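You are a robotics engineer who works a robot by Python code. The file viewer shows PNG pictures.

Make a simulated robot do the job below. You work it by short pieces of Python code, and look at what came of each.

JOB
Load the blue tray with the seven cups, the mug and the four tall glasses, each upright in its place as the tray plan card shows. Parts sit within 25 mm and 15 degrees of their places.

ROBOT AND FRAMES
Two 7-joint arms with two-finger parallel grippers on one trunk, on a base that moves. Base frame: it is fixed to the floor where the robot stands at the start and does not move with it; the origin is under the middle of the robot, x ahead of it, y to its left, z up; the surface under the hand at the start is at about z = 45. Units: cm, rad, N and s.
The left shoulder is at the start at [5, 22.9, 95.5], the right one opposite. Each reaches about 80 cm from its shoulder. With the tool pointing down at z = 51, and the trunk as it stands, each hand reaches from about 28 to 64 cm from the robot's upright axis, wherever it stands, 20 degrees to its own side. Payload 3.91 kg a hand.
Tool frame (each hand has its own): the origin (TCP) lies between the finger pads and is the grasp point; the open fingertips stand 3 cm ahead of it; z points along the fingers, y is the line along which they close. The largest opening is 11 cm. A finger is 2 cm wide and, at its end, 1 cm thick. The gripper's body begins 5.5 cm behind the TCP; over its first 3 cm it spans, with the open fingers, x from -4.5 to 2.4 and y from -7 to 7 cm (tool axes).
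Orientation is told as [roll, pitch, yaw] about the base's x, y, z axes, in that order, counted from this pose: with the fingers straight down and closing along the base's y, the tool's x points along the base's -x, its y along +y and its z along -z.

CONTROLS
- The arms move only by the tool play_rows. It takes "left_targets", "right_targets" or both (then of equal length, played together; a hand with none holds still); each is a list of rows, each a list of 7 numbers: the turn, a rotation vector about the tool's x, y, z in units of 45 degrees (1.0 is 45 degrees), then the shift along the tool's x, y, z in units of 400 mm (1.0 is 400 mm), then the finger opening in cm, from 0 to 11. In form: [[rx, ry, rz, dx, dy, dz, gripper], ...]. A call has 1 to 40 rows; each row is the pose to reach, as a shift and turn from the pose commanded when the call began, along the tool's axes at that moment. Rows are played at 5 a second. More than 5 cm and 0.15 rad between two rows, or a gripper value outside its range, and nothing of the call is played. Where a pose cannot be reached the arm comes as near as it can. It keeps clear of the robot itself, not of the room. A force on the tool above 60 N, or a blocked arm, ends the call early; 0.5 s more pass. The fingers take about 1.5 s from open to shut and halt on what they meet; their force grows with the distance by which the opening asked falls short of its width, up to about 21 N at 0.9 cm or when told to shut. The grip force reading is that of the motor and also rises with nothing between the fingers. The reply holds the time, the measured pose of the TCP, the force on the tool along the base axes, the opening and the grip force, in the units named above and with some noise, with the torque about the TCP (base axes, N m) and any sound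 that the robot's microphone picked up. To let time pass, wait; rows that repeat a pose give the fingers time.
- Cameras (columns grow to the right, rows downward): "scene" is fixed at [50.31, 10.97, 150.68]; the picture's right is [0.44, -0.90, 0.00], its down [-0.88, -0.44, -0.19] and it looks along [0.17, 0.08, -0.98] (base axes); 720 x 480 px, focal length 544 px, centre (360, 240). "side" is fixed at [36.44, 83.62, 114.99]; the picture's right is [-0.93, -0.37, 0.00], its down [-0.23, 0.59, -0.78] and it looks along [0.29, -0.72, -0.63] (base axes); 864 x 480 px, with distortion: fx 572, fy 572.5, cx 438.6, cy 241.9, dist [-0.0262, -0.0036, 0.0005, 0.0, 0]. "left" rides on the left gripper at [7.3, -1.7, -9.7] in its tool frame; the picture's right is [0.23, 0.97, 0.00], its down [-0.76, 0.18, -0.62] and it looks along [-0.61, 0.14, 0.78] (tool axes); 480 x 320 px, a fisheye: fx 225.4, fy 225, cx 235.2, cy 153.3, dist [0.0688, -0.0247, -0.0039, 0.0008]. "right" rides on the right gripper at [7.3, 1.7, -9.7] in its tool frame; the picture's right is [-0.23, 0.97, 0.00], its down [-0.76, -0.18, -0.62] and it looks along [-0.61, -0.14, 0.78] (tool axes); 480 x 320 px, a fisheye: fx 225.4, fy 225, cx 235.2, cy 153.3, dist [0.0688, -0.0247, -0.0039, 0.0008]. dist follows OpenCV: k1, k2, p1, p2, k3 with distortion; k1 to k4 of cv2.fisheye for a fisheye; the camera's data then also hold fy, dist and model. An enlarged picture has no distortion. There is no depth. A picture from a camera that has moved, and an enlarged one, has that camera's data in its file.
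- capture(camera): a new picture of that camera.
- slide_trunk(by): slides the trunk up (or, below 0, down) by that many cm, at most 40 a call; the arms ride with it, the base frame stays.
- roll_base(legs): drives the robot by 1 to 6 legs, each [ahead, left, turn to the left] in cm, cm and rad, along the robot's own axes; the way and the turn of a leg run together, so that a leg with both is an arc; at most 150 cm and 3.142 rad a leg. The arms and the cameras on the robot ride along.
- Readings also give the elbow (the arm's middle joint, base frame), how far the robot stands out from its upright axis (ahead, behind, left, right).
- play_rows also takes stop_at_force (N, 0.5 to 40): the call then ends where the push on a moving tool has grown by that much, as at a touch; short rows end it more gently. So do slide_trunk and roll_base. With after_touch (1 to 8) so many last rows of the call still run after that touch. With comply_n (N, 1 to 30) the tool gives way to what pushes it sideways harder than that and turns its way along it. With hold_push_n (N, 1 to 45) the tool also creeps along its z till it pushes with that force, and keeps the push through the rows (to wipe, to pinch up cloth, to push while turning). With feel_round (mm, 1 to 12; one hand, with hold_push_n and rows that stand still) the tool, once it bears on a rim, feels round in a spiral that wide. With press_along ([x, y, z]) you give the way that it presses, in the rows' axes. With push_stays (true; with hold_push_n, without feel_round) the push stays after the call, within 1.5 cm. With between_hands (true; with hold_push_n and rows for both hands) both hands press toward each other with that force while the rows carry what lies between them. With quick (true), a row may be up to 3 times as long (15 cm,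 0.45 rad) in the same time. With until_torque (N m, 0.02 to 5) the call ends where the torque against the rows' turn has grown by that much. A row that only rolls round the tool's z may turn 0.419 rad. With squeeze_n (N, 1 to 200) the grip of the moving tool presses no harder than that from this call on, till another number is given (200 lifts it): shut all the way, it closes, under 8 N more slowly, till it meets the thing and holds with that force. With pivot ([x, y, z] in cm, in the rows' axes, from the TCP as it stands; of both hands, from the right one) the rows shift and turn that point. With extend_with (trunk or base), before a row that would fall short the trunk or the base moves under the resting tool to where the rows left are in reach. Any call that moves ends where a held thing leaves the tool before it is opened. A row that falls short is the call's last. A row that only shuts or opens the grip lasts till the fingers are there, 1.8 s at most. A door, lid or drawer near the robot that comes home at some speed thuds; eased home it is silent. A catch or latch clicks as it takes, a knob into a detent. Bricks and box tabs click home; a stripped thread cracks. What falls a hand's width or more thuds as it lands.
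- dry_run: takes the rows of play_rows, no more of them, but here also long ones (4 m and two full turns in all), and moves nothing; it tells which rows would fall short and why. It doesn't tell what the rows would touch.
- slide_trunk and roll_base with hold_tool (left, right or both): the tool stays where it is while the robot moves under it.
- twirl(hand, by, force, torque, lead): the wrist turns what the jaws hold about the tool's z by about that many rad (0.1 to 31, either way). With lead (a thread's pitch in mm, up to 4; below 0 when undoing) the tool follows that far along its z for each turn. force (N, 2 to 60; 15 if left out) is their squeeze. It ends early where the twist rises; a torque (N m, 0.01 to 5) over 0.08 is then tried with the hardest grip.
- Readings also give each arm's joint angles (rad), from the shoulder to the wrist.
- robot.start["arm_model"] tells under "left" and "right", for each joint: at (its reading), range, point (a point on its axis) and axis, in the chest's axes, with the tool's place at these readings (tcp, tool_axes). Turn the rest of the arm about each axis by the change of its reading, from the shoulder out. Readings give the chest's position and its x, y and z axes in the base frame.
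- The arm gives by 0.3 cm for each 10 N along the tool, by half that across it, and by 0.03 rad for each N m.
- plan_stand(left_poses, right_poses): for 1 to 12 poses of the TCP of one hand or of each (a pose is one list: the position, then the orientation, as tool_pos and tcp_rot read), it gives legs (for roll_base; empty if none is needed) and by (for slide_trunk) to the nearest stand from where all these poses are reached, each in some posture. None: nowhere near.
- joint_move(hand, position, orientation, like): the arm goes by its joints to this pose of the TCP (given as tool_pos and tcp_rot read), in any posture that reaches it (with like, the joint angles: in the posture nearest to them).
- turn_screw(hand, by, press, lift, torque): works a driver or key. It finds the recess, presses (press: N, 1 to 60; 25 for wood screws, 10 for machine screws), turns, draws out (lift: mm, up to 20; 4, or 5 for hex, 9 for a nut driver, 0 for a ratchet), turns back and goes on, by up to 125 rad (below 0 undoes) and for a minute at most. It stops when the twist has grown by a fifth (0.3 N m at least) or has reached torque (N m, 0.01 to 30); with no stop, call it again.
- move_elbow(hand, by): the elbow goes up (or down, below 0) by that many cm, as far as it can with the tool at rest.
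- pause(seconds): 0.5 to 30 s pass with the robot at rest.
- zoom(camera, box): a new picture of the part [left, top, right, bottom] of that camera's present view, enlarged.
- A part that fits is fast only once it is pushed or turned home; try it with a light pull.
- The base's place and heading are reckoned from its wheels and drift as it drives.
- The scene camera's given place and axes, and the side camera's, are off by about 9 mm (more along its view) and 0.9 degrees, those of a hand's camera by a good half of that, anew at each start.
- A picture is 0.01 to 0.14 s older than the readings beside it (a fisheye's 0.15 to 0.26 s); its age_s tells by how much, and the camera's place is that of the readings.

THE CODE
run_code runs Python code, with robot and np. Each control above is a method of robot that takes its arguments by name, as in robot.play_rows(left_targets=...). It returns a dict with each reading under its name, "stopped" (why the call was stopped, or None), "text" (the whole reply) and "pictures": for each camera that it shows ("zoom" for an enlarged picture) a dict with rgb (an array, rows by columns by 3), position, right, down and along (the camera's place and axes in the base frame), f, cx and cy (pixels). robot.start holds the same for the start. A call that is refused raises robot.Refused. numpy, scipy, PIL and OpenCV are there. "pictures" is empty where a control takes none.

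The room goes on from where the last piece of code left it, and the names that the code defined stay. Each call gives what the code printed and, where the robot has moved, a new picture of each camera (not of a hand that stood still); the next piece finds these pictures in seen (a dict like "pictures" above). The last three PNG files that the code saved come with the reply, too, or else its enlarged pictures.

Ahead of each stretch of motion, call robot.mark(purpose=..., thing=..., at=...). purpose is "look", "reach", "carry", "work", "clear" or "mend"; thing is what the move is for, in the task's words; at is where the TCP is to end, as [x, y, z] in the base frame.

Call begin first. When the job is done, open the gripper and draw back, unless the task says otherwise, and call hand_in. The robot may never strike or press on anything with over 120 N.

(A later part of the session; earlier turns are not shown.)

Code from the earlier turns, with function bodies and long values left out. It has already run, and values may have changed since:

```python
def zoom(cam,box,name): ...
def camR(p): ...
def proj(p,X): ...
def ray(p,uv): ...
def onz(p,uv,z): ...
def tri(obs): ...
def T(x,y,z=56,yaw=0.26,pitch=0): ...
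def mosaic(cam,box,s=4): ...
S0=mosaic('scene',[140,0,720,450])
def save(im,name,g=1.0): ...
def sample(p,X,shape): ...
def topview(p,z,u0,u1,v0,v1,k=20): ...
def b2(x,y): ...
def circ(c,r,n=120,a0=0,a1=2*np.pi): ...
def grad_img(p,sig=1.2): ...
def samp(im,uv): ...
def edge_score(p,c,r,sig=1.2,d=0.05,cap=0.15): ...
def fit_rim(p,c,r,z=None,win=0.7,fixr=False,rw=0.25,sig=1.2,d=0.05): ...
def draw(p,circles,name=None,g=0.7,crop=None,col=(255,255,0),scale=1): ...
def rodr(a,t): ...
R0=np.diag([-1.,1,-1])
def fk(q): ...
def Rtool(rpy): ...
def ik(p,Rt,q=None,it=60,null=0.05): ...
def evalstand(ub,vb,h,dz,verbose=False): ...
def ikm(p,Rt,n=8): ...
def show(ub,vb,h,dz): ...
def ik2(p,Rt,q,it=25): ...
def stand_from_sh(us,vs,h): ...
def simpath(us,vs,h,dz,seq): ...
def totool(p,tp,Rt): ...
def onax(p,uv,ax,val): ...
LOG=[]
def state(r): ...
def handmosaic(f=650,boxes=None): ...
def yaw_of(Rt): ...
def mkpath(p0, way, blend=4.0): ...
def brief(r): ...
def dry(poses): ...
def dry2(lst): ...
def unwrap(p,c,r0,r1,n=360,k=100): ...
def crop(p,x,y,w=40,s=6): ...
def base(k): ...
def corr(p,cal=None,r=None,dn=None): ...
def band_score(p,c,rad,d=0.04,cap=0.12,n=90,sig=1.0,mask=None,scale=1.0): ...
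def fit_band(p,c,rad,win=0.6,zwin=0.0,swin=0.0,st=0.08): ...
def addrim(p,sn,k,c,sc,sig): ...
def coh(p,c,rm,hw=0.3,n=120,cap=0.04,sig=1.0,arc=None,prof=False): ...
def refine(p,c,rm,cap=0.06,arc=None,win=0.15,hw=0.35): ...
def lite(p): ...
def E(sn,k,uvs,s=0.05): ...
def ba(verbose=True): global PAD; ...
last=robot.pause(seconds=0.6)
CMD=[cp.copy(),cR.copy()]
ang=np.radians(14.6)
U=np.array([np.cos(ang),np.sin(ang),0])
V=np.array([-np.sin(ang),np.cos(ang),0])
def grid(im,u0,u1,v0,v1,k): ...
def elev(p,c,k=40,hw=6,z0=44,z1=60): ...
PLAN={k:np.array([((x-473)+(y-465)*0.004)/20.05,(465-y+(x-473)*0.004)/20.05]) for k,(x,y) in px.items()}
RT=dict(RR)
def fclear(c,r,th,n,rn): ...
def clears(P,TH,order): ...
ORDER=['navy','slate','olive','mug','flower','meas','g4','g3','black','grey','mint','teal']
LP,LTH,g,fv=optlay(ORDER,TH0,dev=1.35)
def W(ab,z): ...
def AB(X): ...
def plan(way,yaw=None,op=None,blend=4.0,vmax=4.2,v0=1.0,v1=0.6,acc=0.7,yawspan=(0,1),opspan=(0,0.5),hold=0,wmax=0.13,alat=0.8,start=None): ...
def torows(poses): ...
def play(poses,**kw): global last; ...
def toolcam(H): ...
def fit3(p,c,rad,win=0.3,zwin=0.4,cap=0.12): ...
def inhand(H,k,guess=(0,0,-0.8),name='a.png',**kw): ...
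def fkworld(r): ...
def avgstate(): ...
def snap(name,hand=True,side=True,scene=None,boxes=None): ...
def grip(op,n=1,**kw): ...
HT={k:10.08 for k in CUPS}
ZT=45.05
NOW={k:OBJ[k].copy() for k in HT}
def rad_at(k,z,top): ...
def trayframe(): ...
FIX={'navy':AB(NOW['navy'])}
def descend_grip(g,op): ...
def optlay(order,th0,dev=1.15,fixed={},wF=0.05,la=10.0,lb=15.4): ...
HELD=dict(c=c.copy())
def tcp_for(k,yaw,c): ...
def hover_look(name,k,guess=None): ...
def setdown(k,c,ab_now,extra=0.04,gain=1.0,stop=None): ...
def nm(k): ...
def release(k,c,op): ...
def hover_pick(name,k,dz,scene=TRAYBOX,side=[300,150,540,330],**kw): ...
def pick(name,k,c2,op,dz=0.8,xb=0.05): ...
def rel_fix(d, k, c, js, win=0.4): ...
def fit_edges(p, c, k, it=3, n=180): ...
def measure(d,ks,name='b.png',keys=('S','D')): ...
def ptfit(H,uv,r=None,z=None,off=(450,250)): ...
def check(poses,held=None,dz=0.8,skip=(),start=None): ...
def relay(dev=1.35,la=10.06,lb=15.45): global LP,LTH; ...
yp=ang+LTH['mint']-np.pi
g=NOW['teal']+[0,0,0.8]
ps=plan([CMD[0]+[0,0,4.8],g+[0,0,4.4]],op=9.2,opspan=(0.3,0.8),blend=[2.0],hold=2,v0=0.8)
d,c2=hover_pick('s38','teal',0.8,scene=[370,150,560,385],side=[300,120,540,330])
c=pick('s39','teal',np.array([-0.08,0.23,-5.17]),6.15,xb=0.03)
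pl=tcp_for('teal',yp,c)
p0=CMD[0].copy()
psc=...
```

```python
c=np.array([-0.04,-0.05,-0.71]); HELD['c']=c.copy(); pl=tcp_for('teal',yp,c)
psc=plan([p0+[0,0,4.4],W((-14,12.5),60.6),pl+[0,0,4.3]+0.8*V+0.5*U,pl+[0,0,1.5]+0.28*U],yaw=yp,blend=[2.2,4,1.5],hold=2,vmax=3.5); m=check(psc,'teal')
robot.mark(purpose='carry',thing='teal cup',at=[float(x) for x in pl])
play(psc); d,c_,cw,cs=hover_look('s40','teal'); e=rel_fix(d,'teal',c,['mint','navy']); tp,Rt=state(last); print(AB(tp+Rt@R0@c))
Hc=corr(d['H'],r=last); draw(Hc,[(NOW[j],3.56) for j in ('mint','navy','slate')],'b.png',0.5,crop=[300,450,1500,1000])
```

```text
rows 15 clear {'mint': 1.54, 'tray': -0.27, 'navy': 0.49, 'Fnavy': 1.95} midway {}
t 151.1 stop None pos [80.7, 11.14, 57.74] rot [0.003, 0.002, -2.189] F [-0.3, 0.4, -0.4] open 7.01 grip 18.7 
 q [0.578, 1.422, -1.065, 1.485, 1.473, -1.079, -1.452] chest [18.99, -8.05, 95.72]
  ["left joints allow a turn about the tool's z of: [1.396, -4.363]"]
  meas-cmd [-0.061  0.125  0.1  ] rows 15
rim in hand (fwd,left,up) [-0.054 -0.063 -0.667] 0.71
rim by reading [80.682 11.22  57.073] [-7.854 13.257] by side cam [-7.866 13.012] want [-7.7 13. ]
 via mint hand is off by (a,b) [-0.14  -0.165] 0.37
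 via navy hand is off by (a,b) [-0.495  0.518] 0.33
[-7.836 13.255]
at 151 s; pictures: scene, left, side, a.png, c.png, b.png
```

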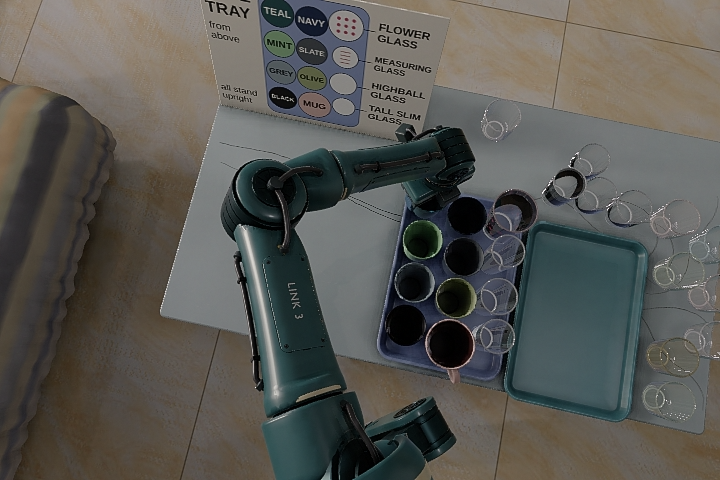

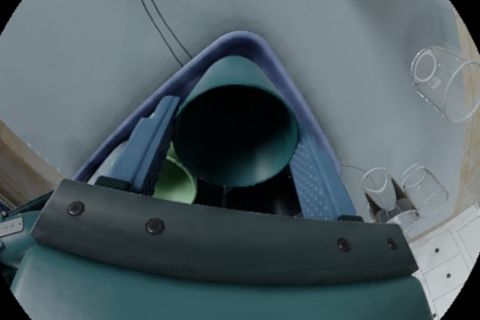

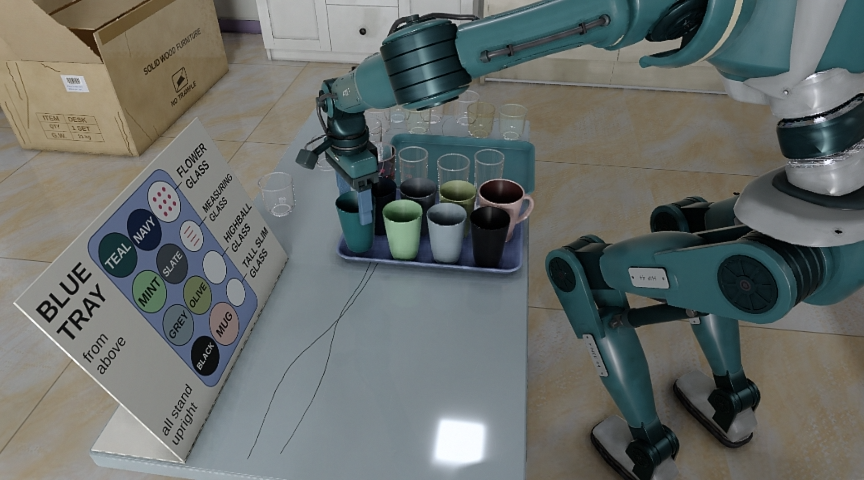

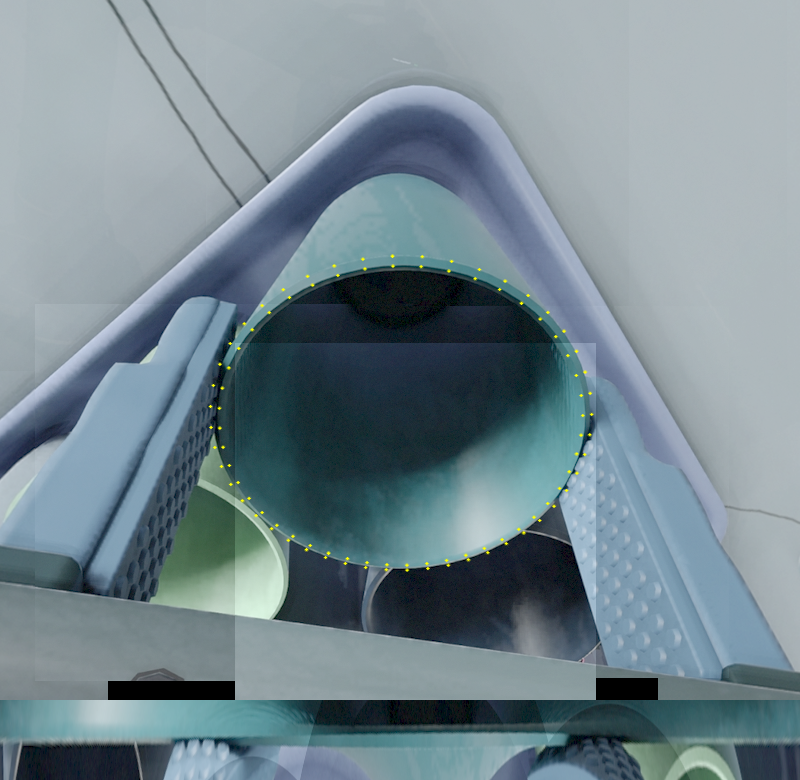

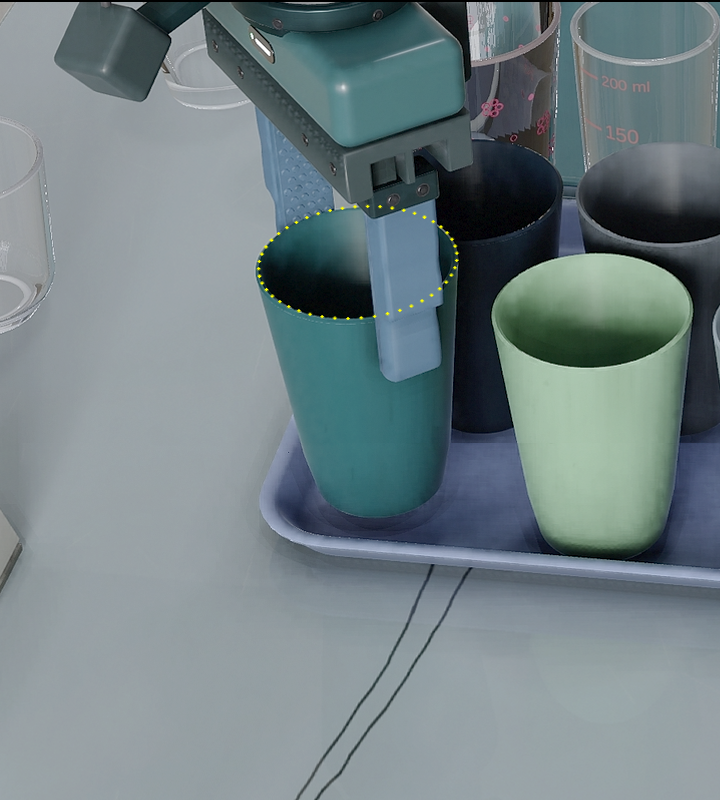

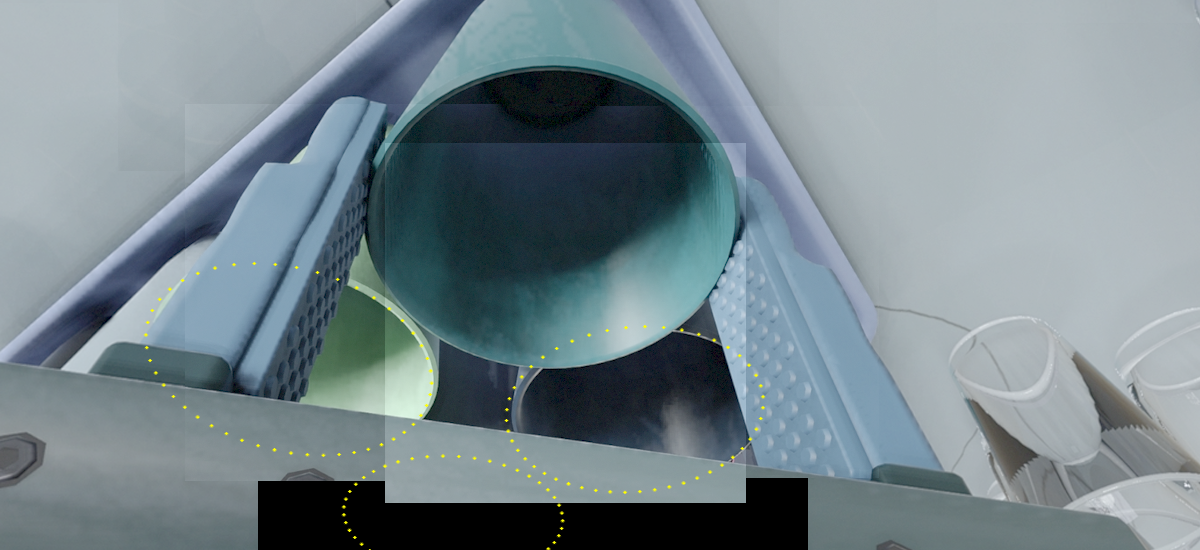

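```python
LP['teal']=np.array([-7.72,12.95])
setdown('teal',c,(-7.99,13.04),extra=0.05,gain=1.0)
```

```text
t 152.4 stop None pos [80.84, 10.92, 56.1] rot [-0.001, 0.002, -2.189] F [-1.0, 1.0, 5.5] open 7.01 grip 19.1 
 q [0.567, 1.384, -1.07, 1.447, 1.457, -1.065, -1.456] chest [18.95, -8.06, 95.74]
  ["left joints allow a turn about the tool's z of: [1.396, -4.363]"]
  meas-cmd [0.098 0.189 0.11 ] rows 6
rim by reading [-7.59  13.333] 55.39013177483712
at 152 s; pictures: scene, left, side
```

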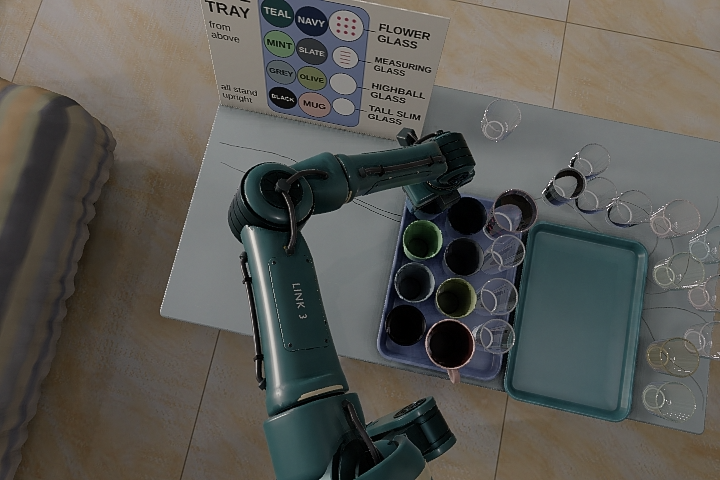

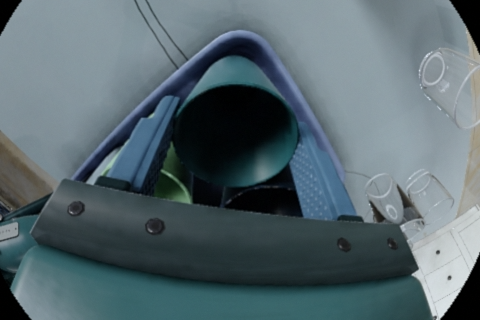

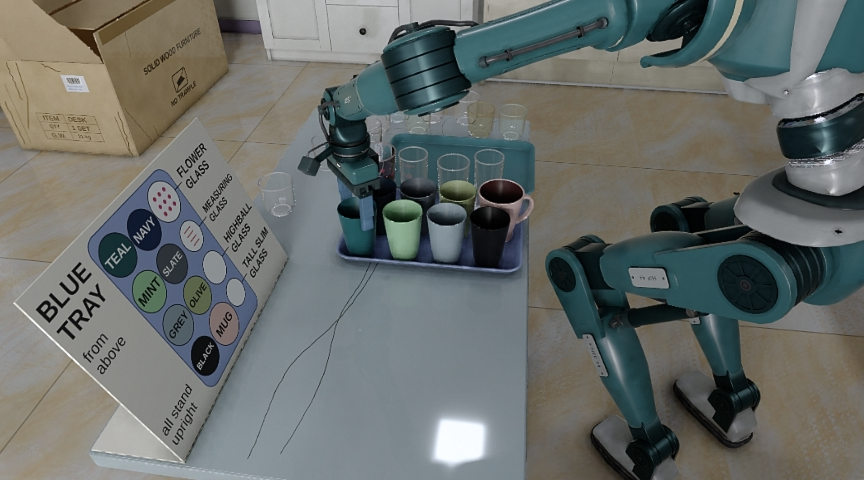

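```python
release('teal',c,8.0)
end=np.array([64.0,33.0,71.0])
ps=plan([CMD[0]+[0,0,7],end],yaw=ang-np.radians(110),yawspan=(0.2,1),op=11.0,opspan=(0.2,0.7),blend=[3.5],hold=2,v0=0.8); m=check(ps); dry(ps)
robot.mark(purpose='clear',thing='teal cup and blue tray',at=[float(x) for x in end])
play(ps)
d=snap('s41',hand=False,side=[300,110,560,300],scene=[360,80,720,440])
measure(d,ORDER)
Sf=corr(d['S'])
for k in ORDER:
    ab=AB(d['m']['S'+k]); print(nm(k),np.round(ab,2),'plan',np.round(PLAN[k],2),'off mm',round(10*float(np.linalg.norm(ab-PLAN[k])),1))
draw(Sf,[(W(PLAN[k],ZT+0.32+HT[k]),RT[k]) for k in ORDER],'a.png',0.6,crop=[0,350,800,1280]); save(d['D']['rgb'],'c.png',0.8)
```

```text
t 153.4 stop None pos [80.84, 10.93, 56.1] rot [0.003, 0.002, -2.189] F [0.4, 0.8, 0.2] open 8.01 grip 0.0 
 q [0.565, 1.388, -1.072, 1.452, 1.456, -1.059, -1.454] chest [18.98, -8.06, 95.72]
  ["left joints allow a turn about the tool's z of: [1.396, -4.363]"]
  meas-cmd [0.098 0.199 0.11 ] rows 1
rows 17 clear {'Fmint': 1.76, 'Fteal': 0.35, 'Fnavy': 1.72} midway {}
17 every row is in reach
t 156.9 stop None pos [63.79, 33.25, 70.92] rot [0.001, 0.004, -1.669] F [0.3, -0.8, -0.5] open 10.99 grip 0.1 
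 q [0.681, 2.334, -1.592, 1.93, 2.019, -0.754, -1.59] chest [18.99, -8.06, 95.72]
  ["left joints allow a turn about the tool's z of: [1.396, -5.236]"]
  meas-cmd [-0.21  0.25 -0.08] rows 17
navy [array([-0.6 , 10.68]), array([-0.47, 10.24])] want [-0.602 10.673]
slate [array([0.2 , 3.18]), array([0.31, 3.21])] want [0.191 3.175]
olive [array([ 0.02, -4.3 ]), array([ 0.25, -4.31])] want [ 0.11 -4.32]
mug [array([  0.38, -12.38]), array([  0.53, -12.43])] want [  0.38 -12.4 ]
flower [array([ 7.06, 12.48]), array([ 6.66, 12.17])] want [ 7.06 12.48]
meas [array([6.93, 5.13]), array([7.08, 5.1 ])] want [6.93 5.11]
g4 [array([ 6.95, -2.75]), array([ 7.24, -2.79])] want [ 6.95 -2.77]
g3 [array([ 7.41, -9.59]), array([ 7.59, -9.67])] want [ 7.41 -9.61]
black [array([ -7.73, -10.79]), array([ -7.59, -10.83])] want [ -7.73 -10.81]
grey [array([-7.61, -3.12]), array([-7.46, -3.16])] want [-7.58 -3.13]
mint [array([-7.66,  4.77]), array([-7.52,  4.75])] want [-7.68  4.62]
teal [array([-7.52, 13.  ]), array([-7.41, 12.96])] want [-7.72 12.95]
navy cup [-0.6  10.68] plan [-0.42 11.69] off mm 10.3
slate cup [0.2  3.18] plan [-0.34  3.96] off mm 9.5
olive cup [ 0.02 -4.3 ] plan [-0.33 -3.74] off mm 6.6
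mug [  0.38 -12.38] plan [  0.35 -12.04] off mm 3.4
flower glass [ 7.06 12.48] plan [ 6.96 12.27] off mm 2.3
measuring glass [6.93 5.13] plan [7.19 4.17] off mm 9.9
highball glass [ 6.95 -2.75] plan [ 7.1  -3.56] off mm 8.3
tall slim glass [ 7.41 -9.59] plan [  7.57 -10.67] off mm 10.9
black cup [ -7.73 -10.79] plan [ -7.68 -11.85] off mm 10.6
grey cup [-7.61 -3.12] plan [-7.69 -3.75] off mm 6.3
mint cup [-7.66  4.77] plan [-7.67  4.28] off mm 4.9
teal cup [-7.52 13.  ] plan [-7.66 12.29] off mm 7.2
at 157 s; pictures: scene, left, side, b.png, a.png, c.png
```

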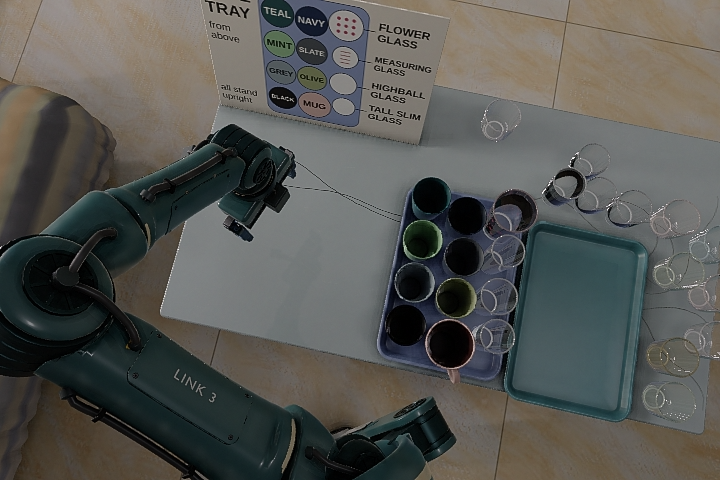

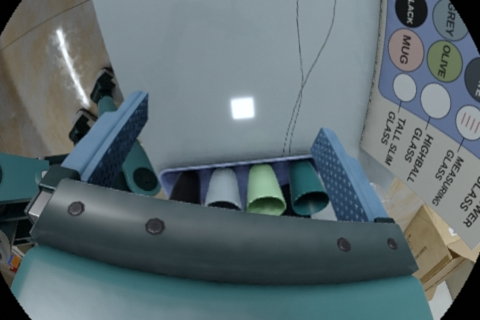

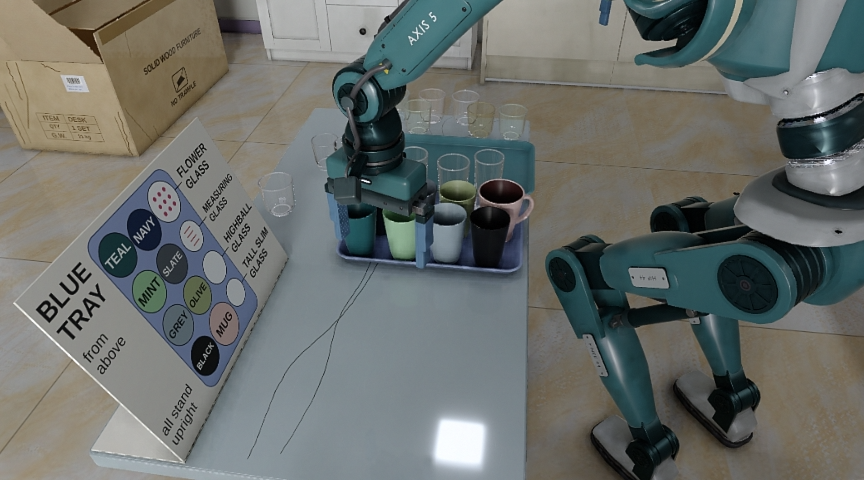

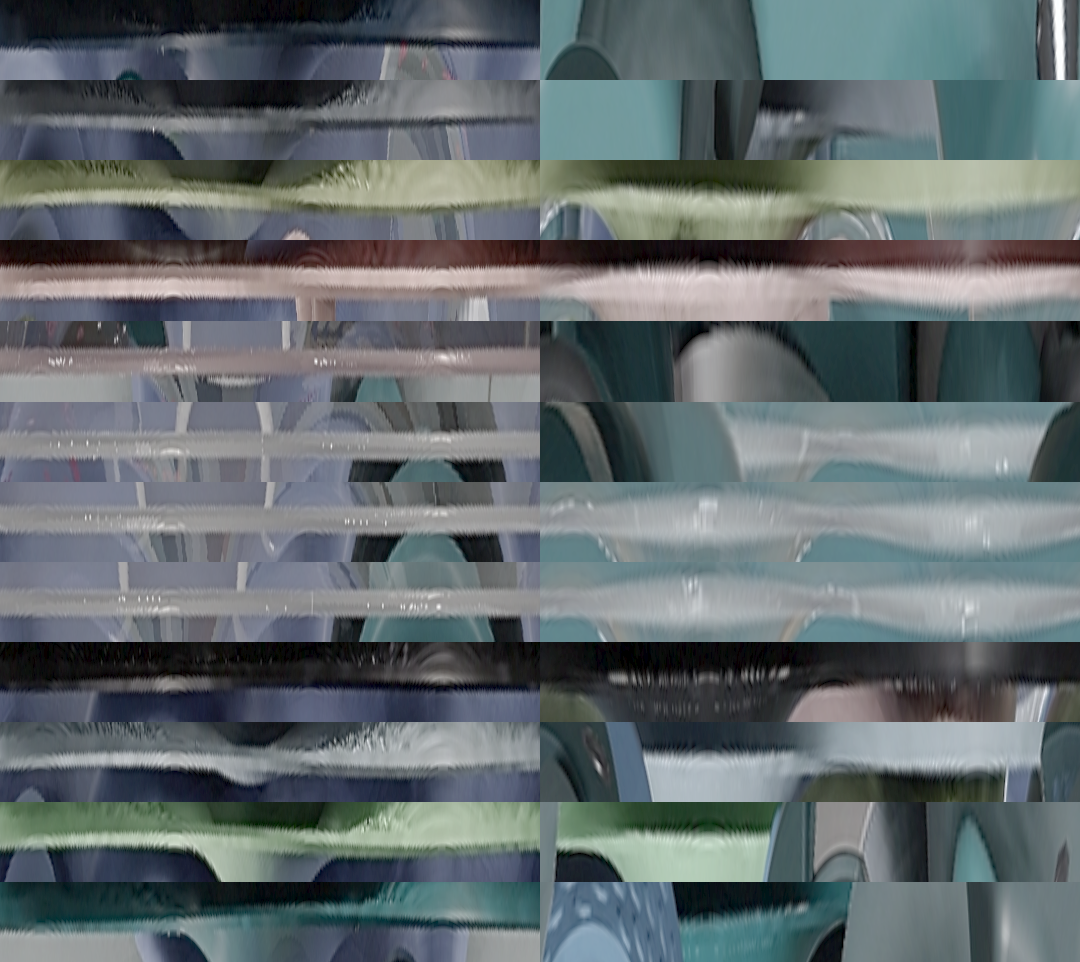

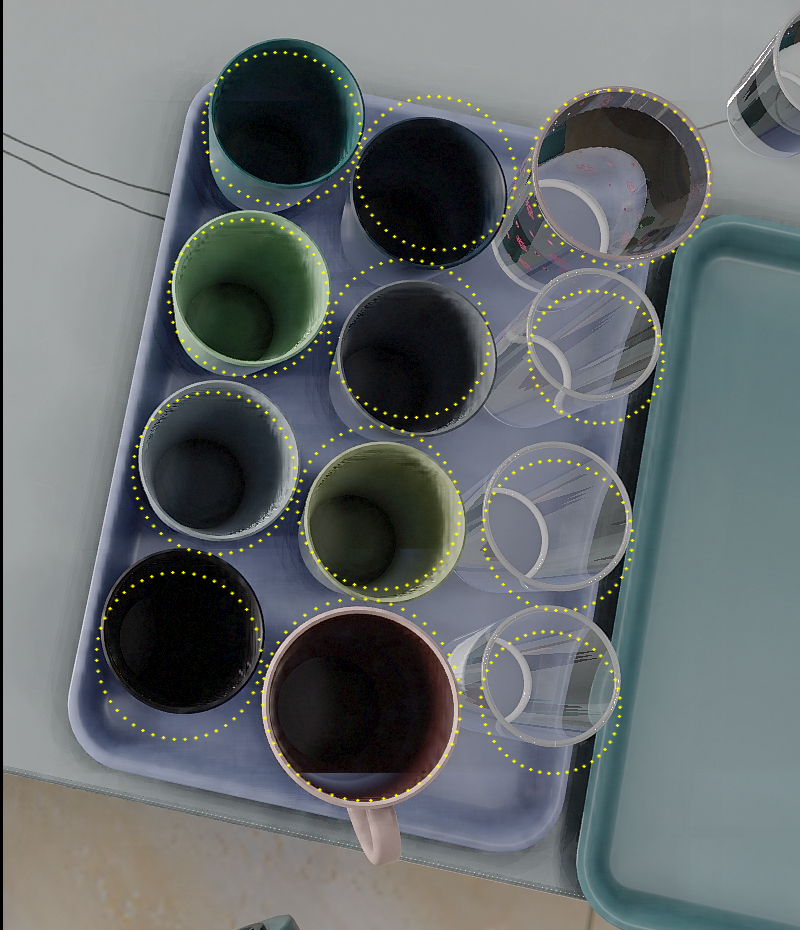

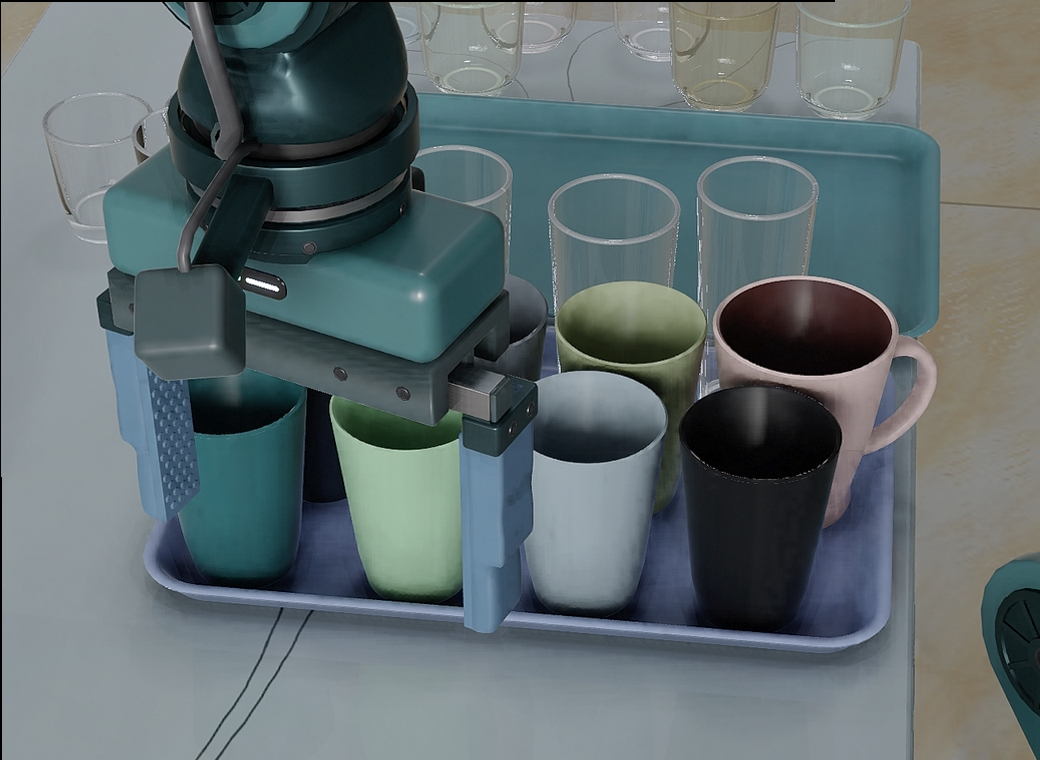

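```python
Sa=S0['rgb'][80*4:440*4,(360-140)*4:(720-140)*4].astype(float); Sb=d['S']['rgb'].astype(float)
ga,gb=Sa.mean(2),Sb.mean(2); gb*=np.median(ga)/np.median(gb)
save(np.clip(np.stack([ga,gb,gb],-1)*1.6,0,255).astype(np.uint8),'a.png')
print([l for r in LOG for l in r['text'].split('\n') if 'sound' in l or 'thud' in l or 'heard' in l])
print('max force',max(np.linalg.norm(r['left_ft_force']) for r in LOG))
```

```text
[]
max force 5.678908345800274
at 157 s; pictures: a.png
```

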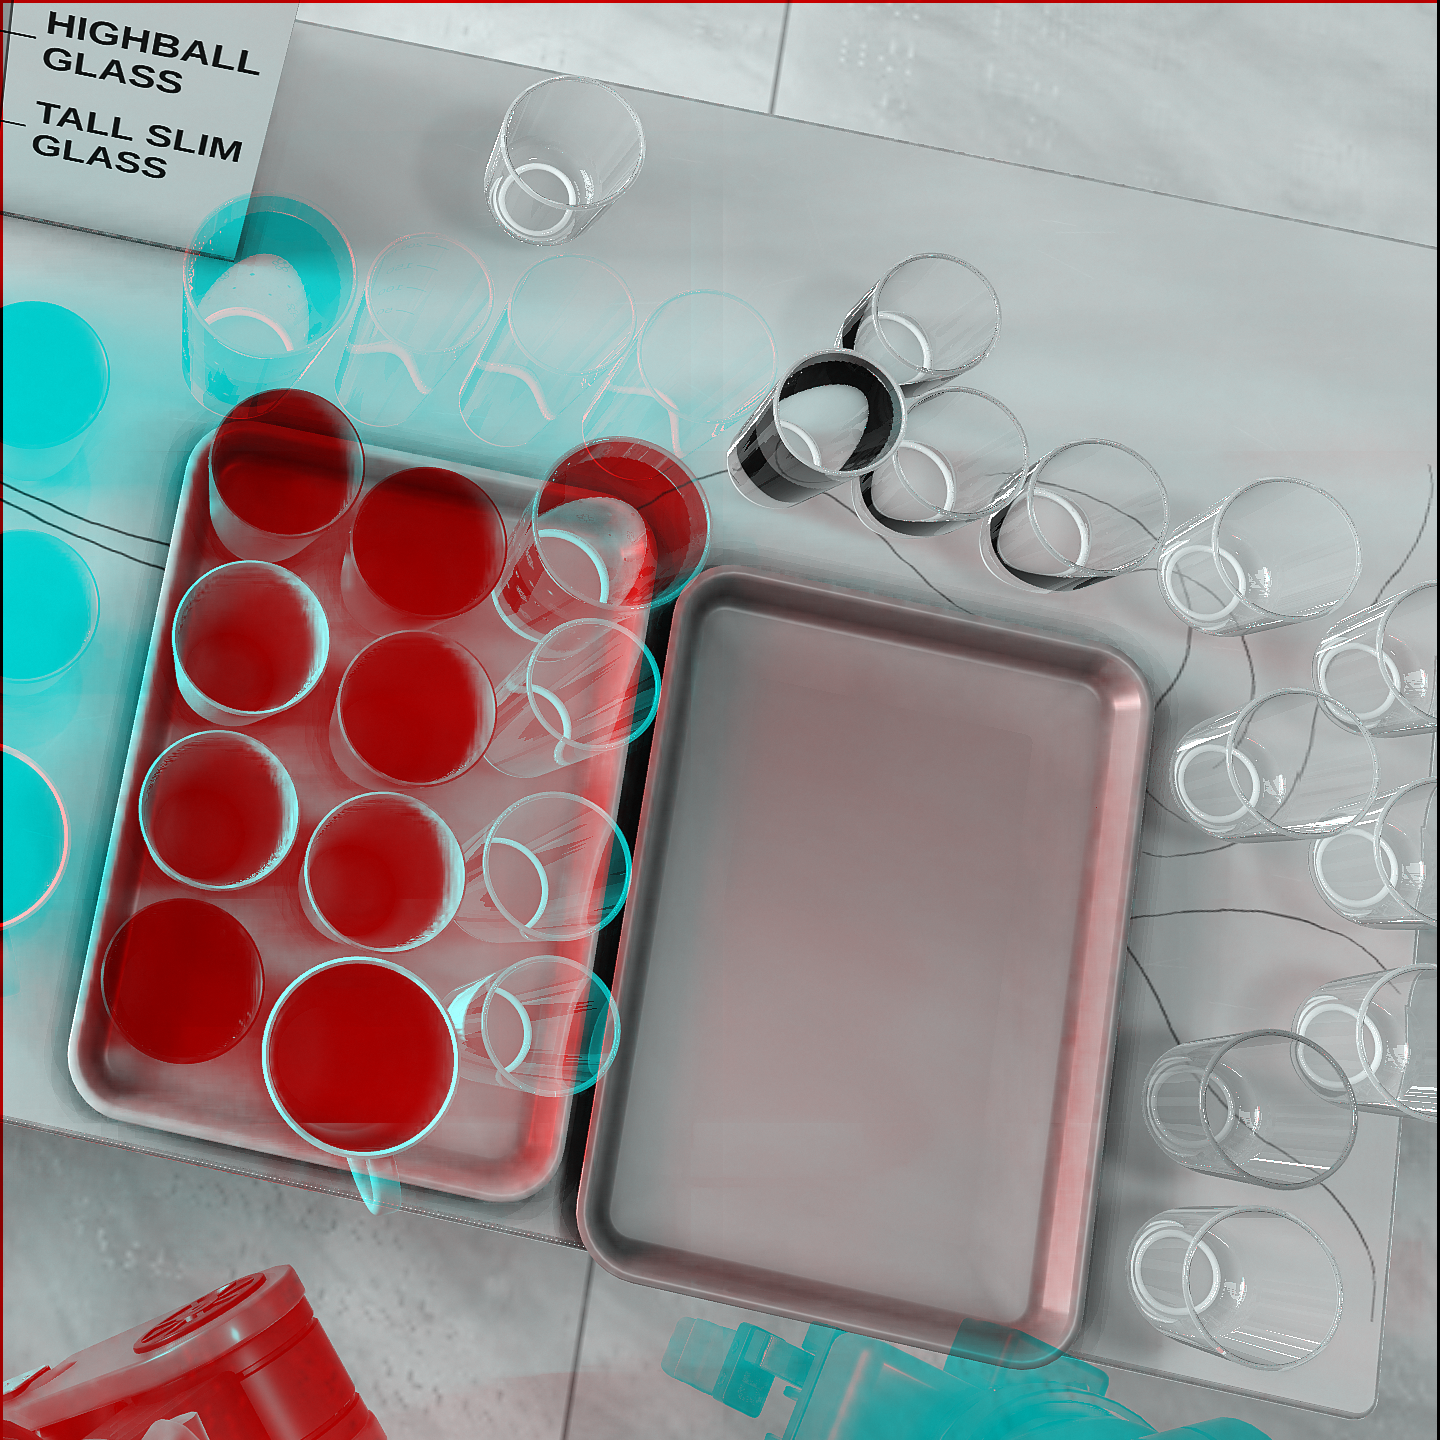

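Request:
hand_in()

```text
Handed in.
```

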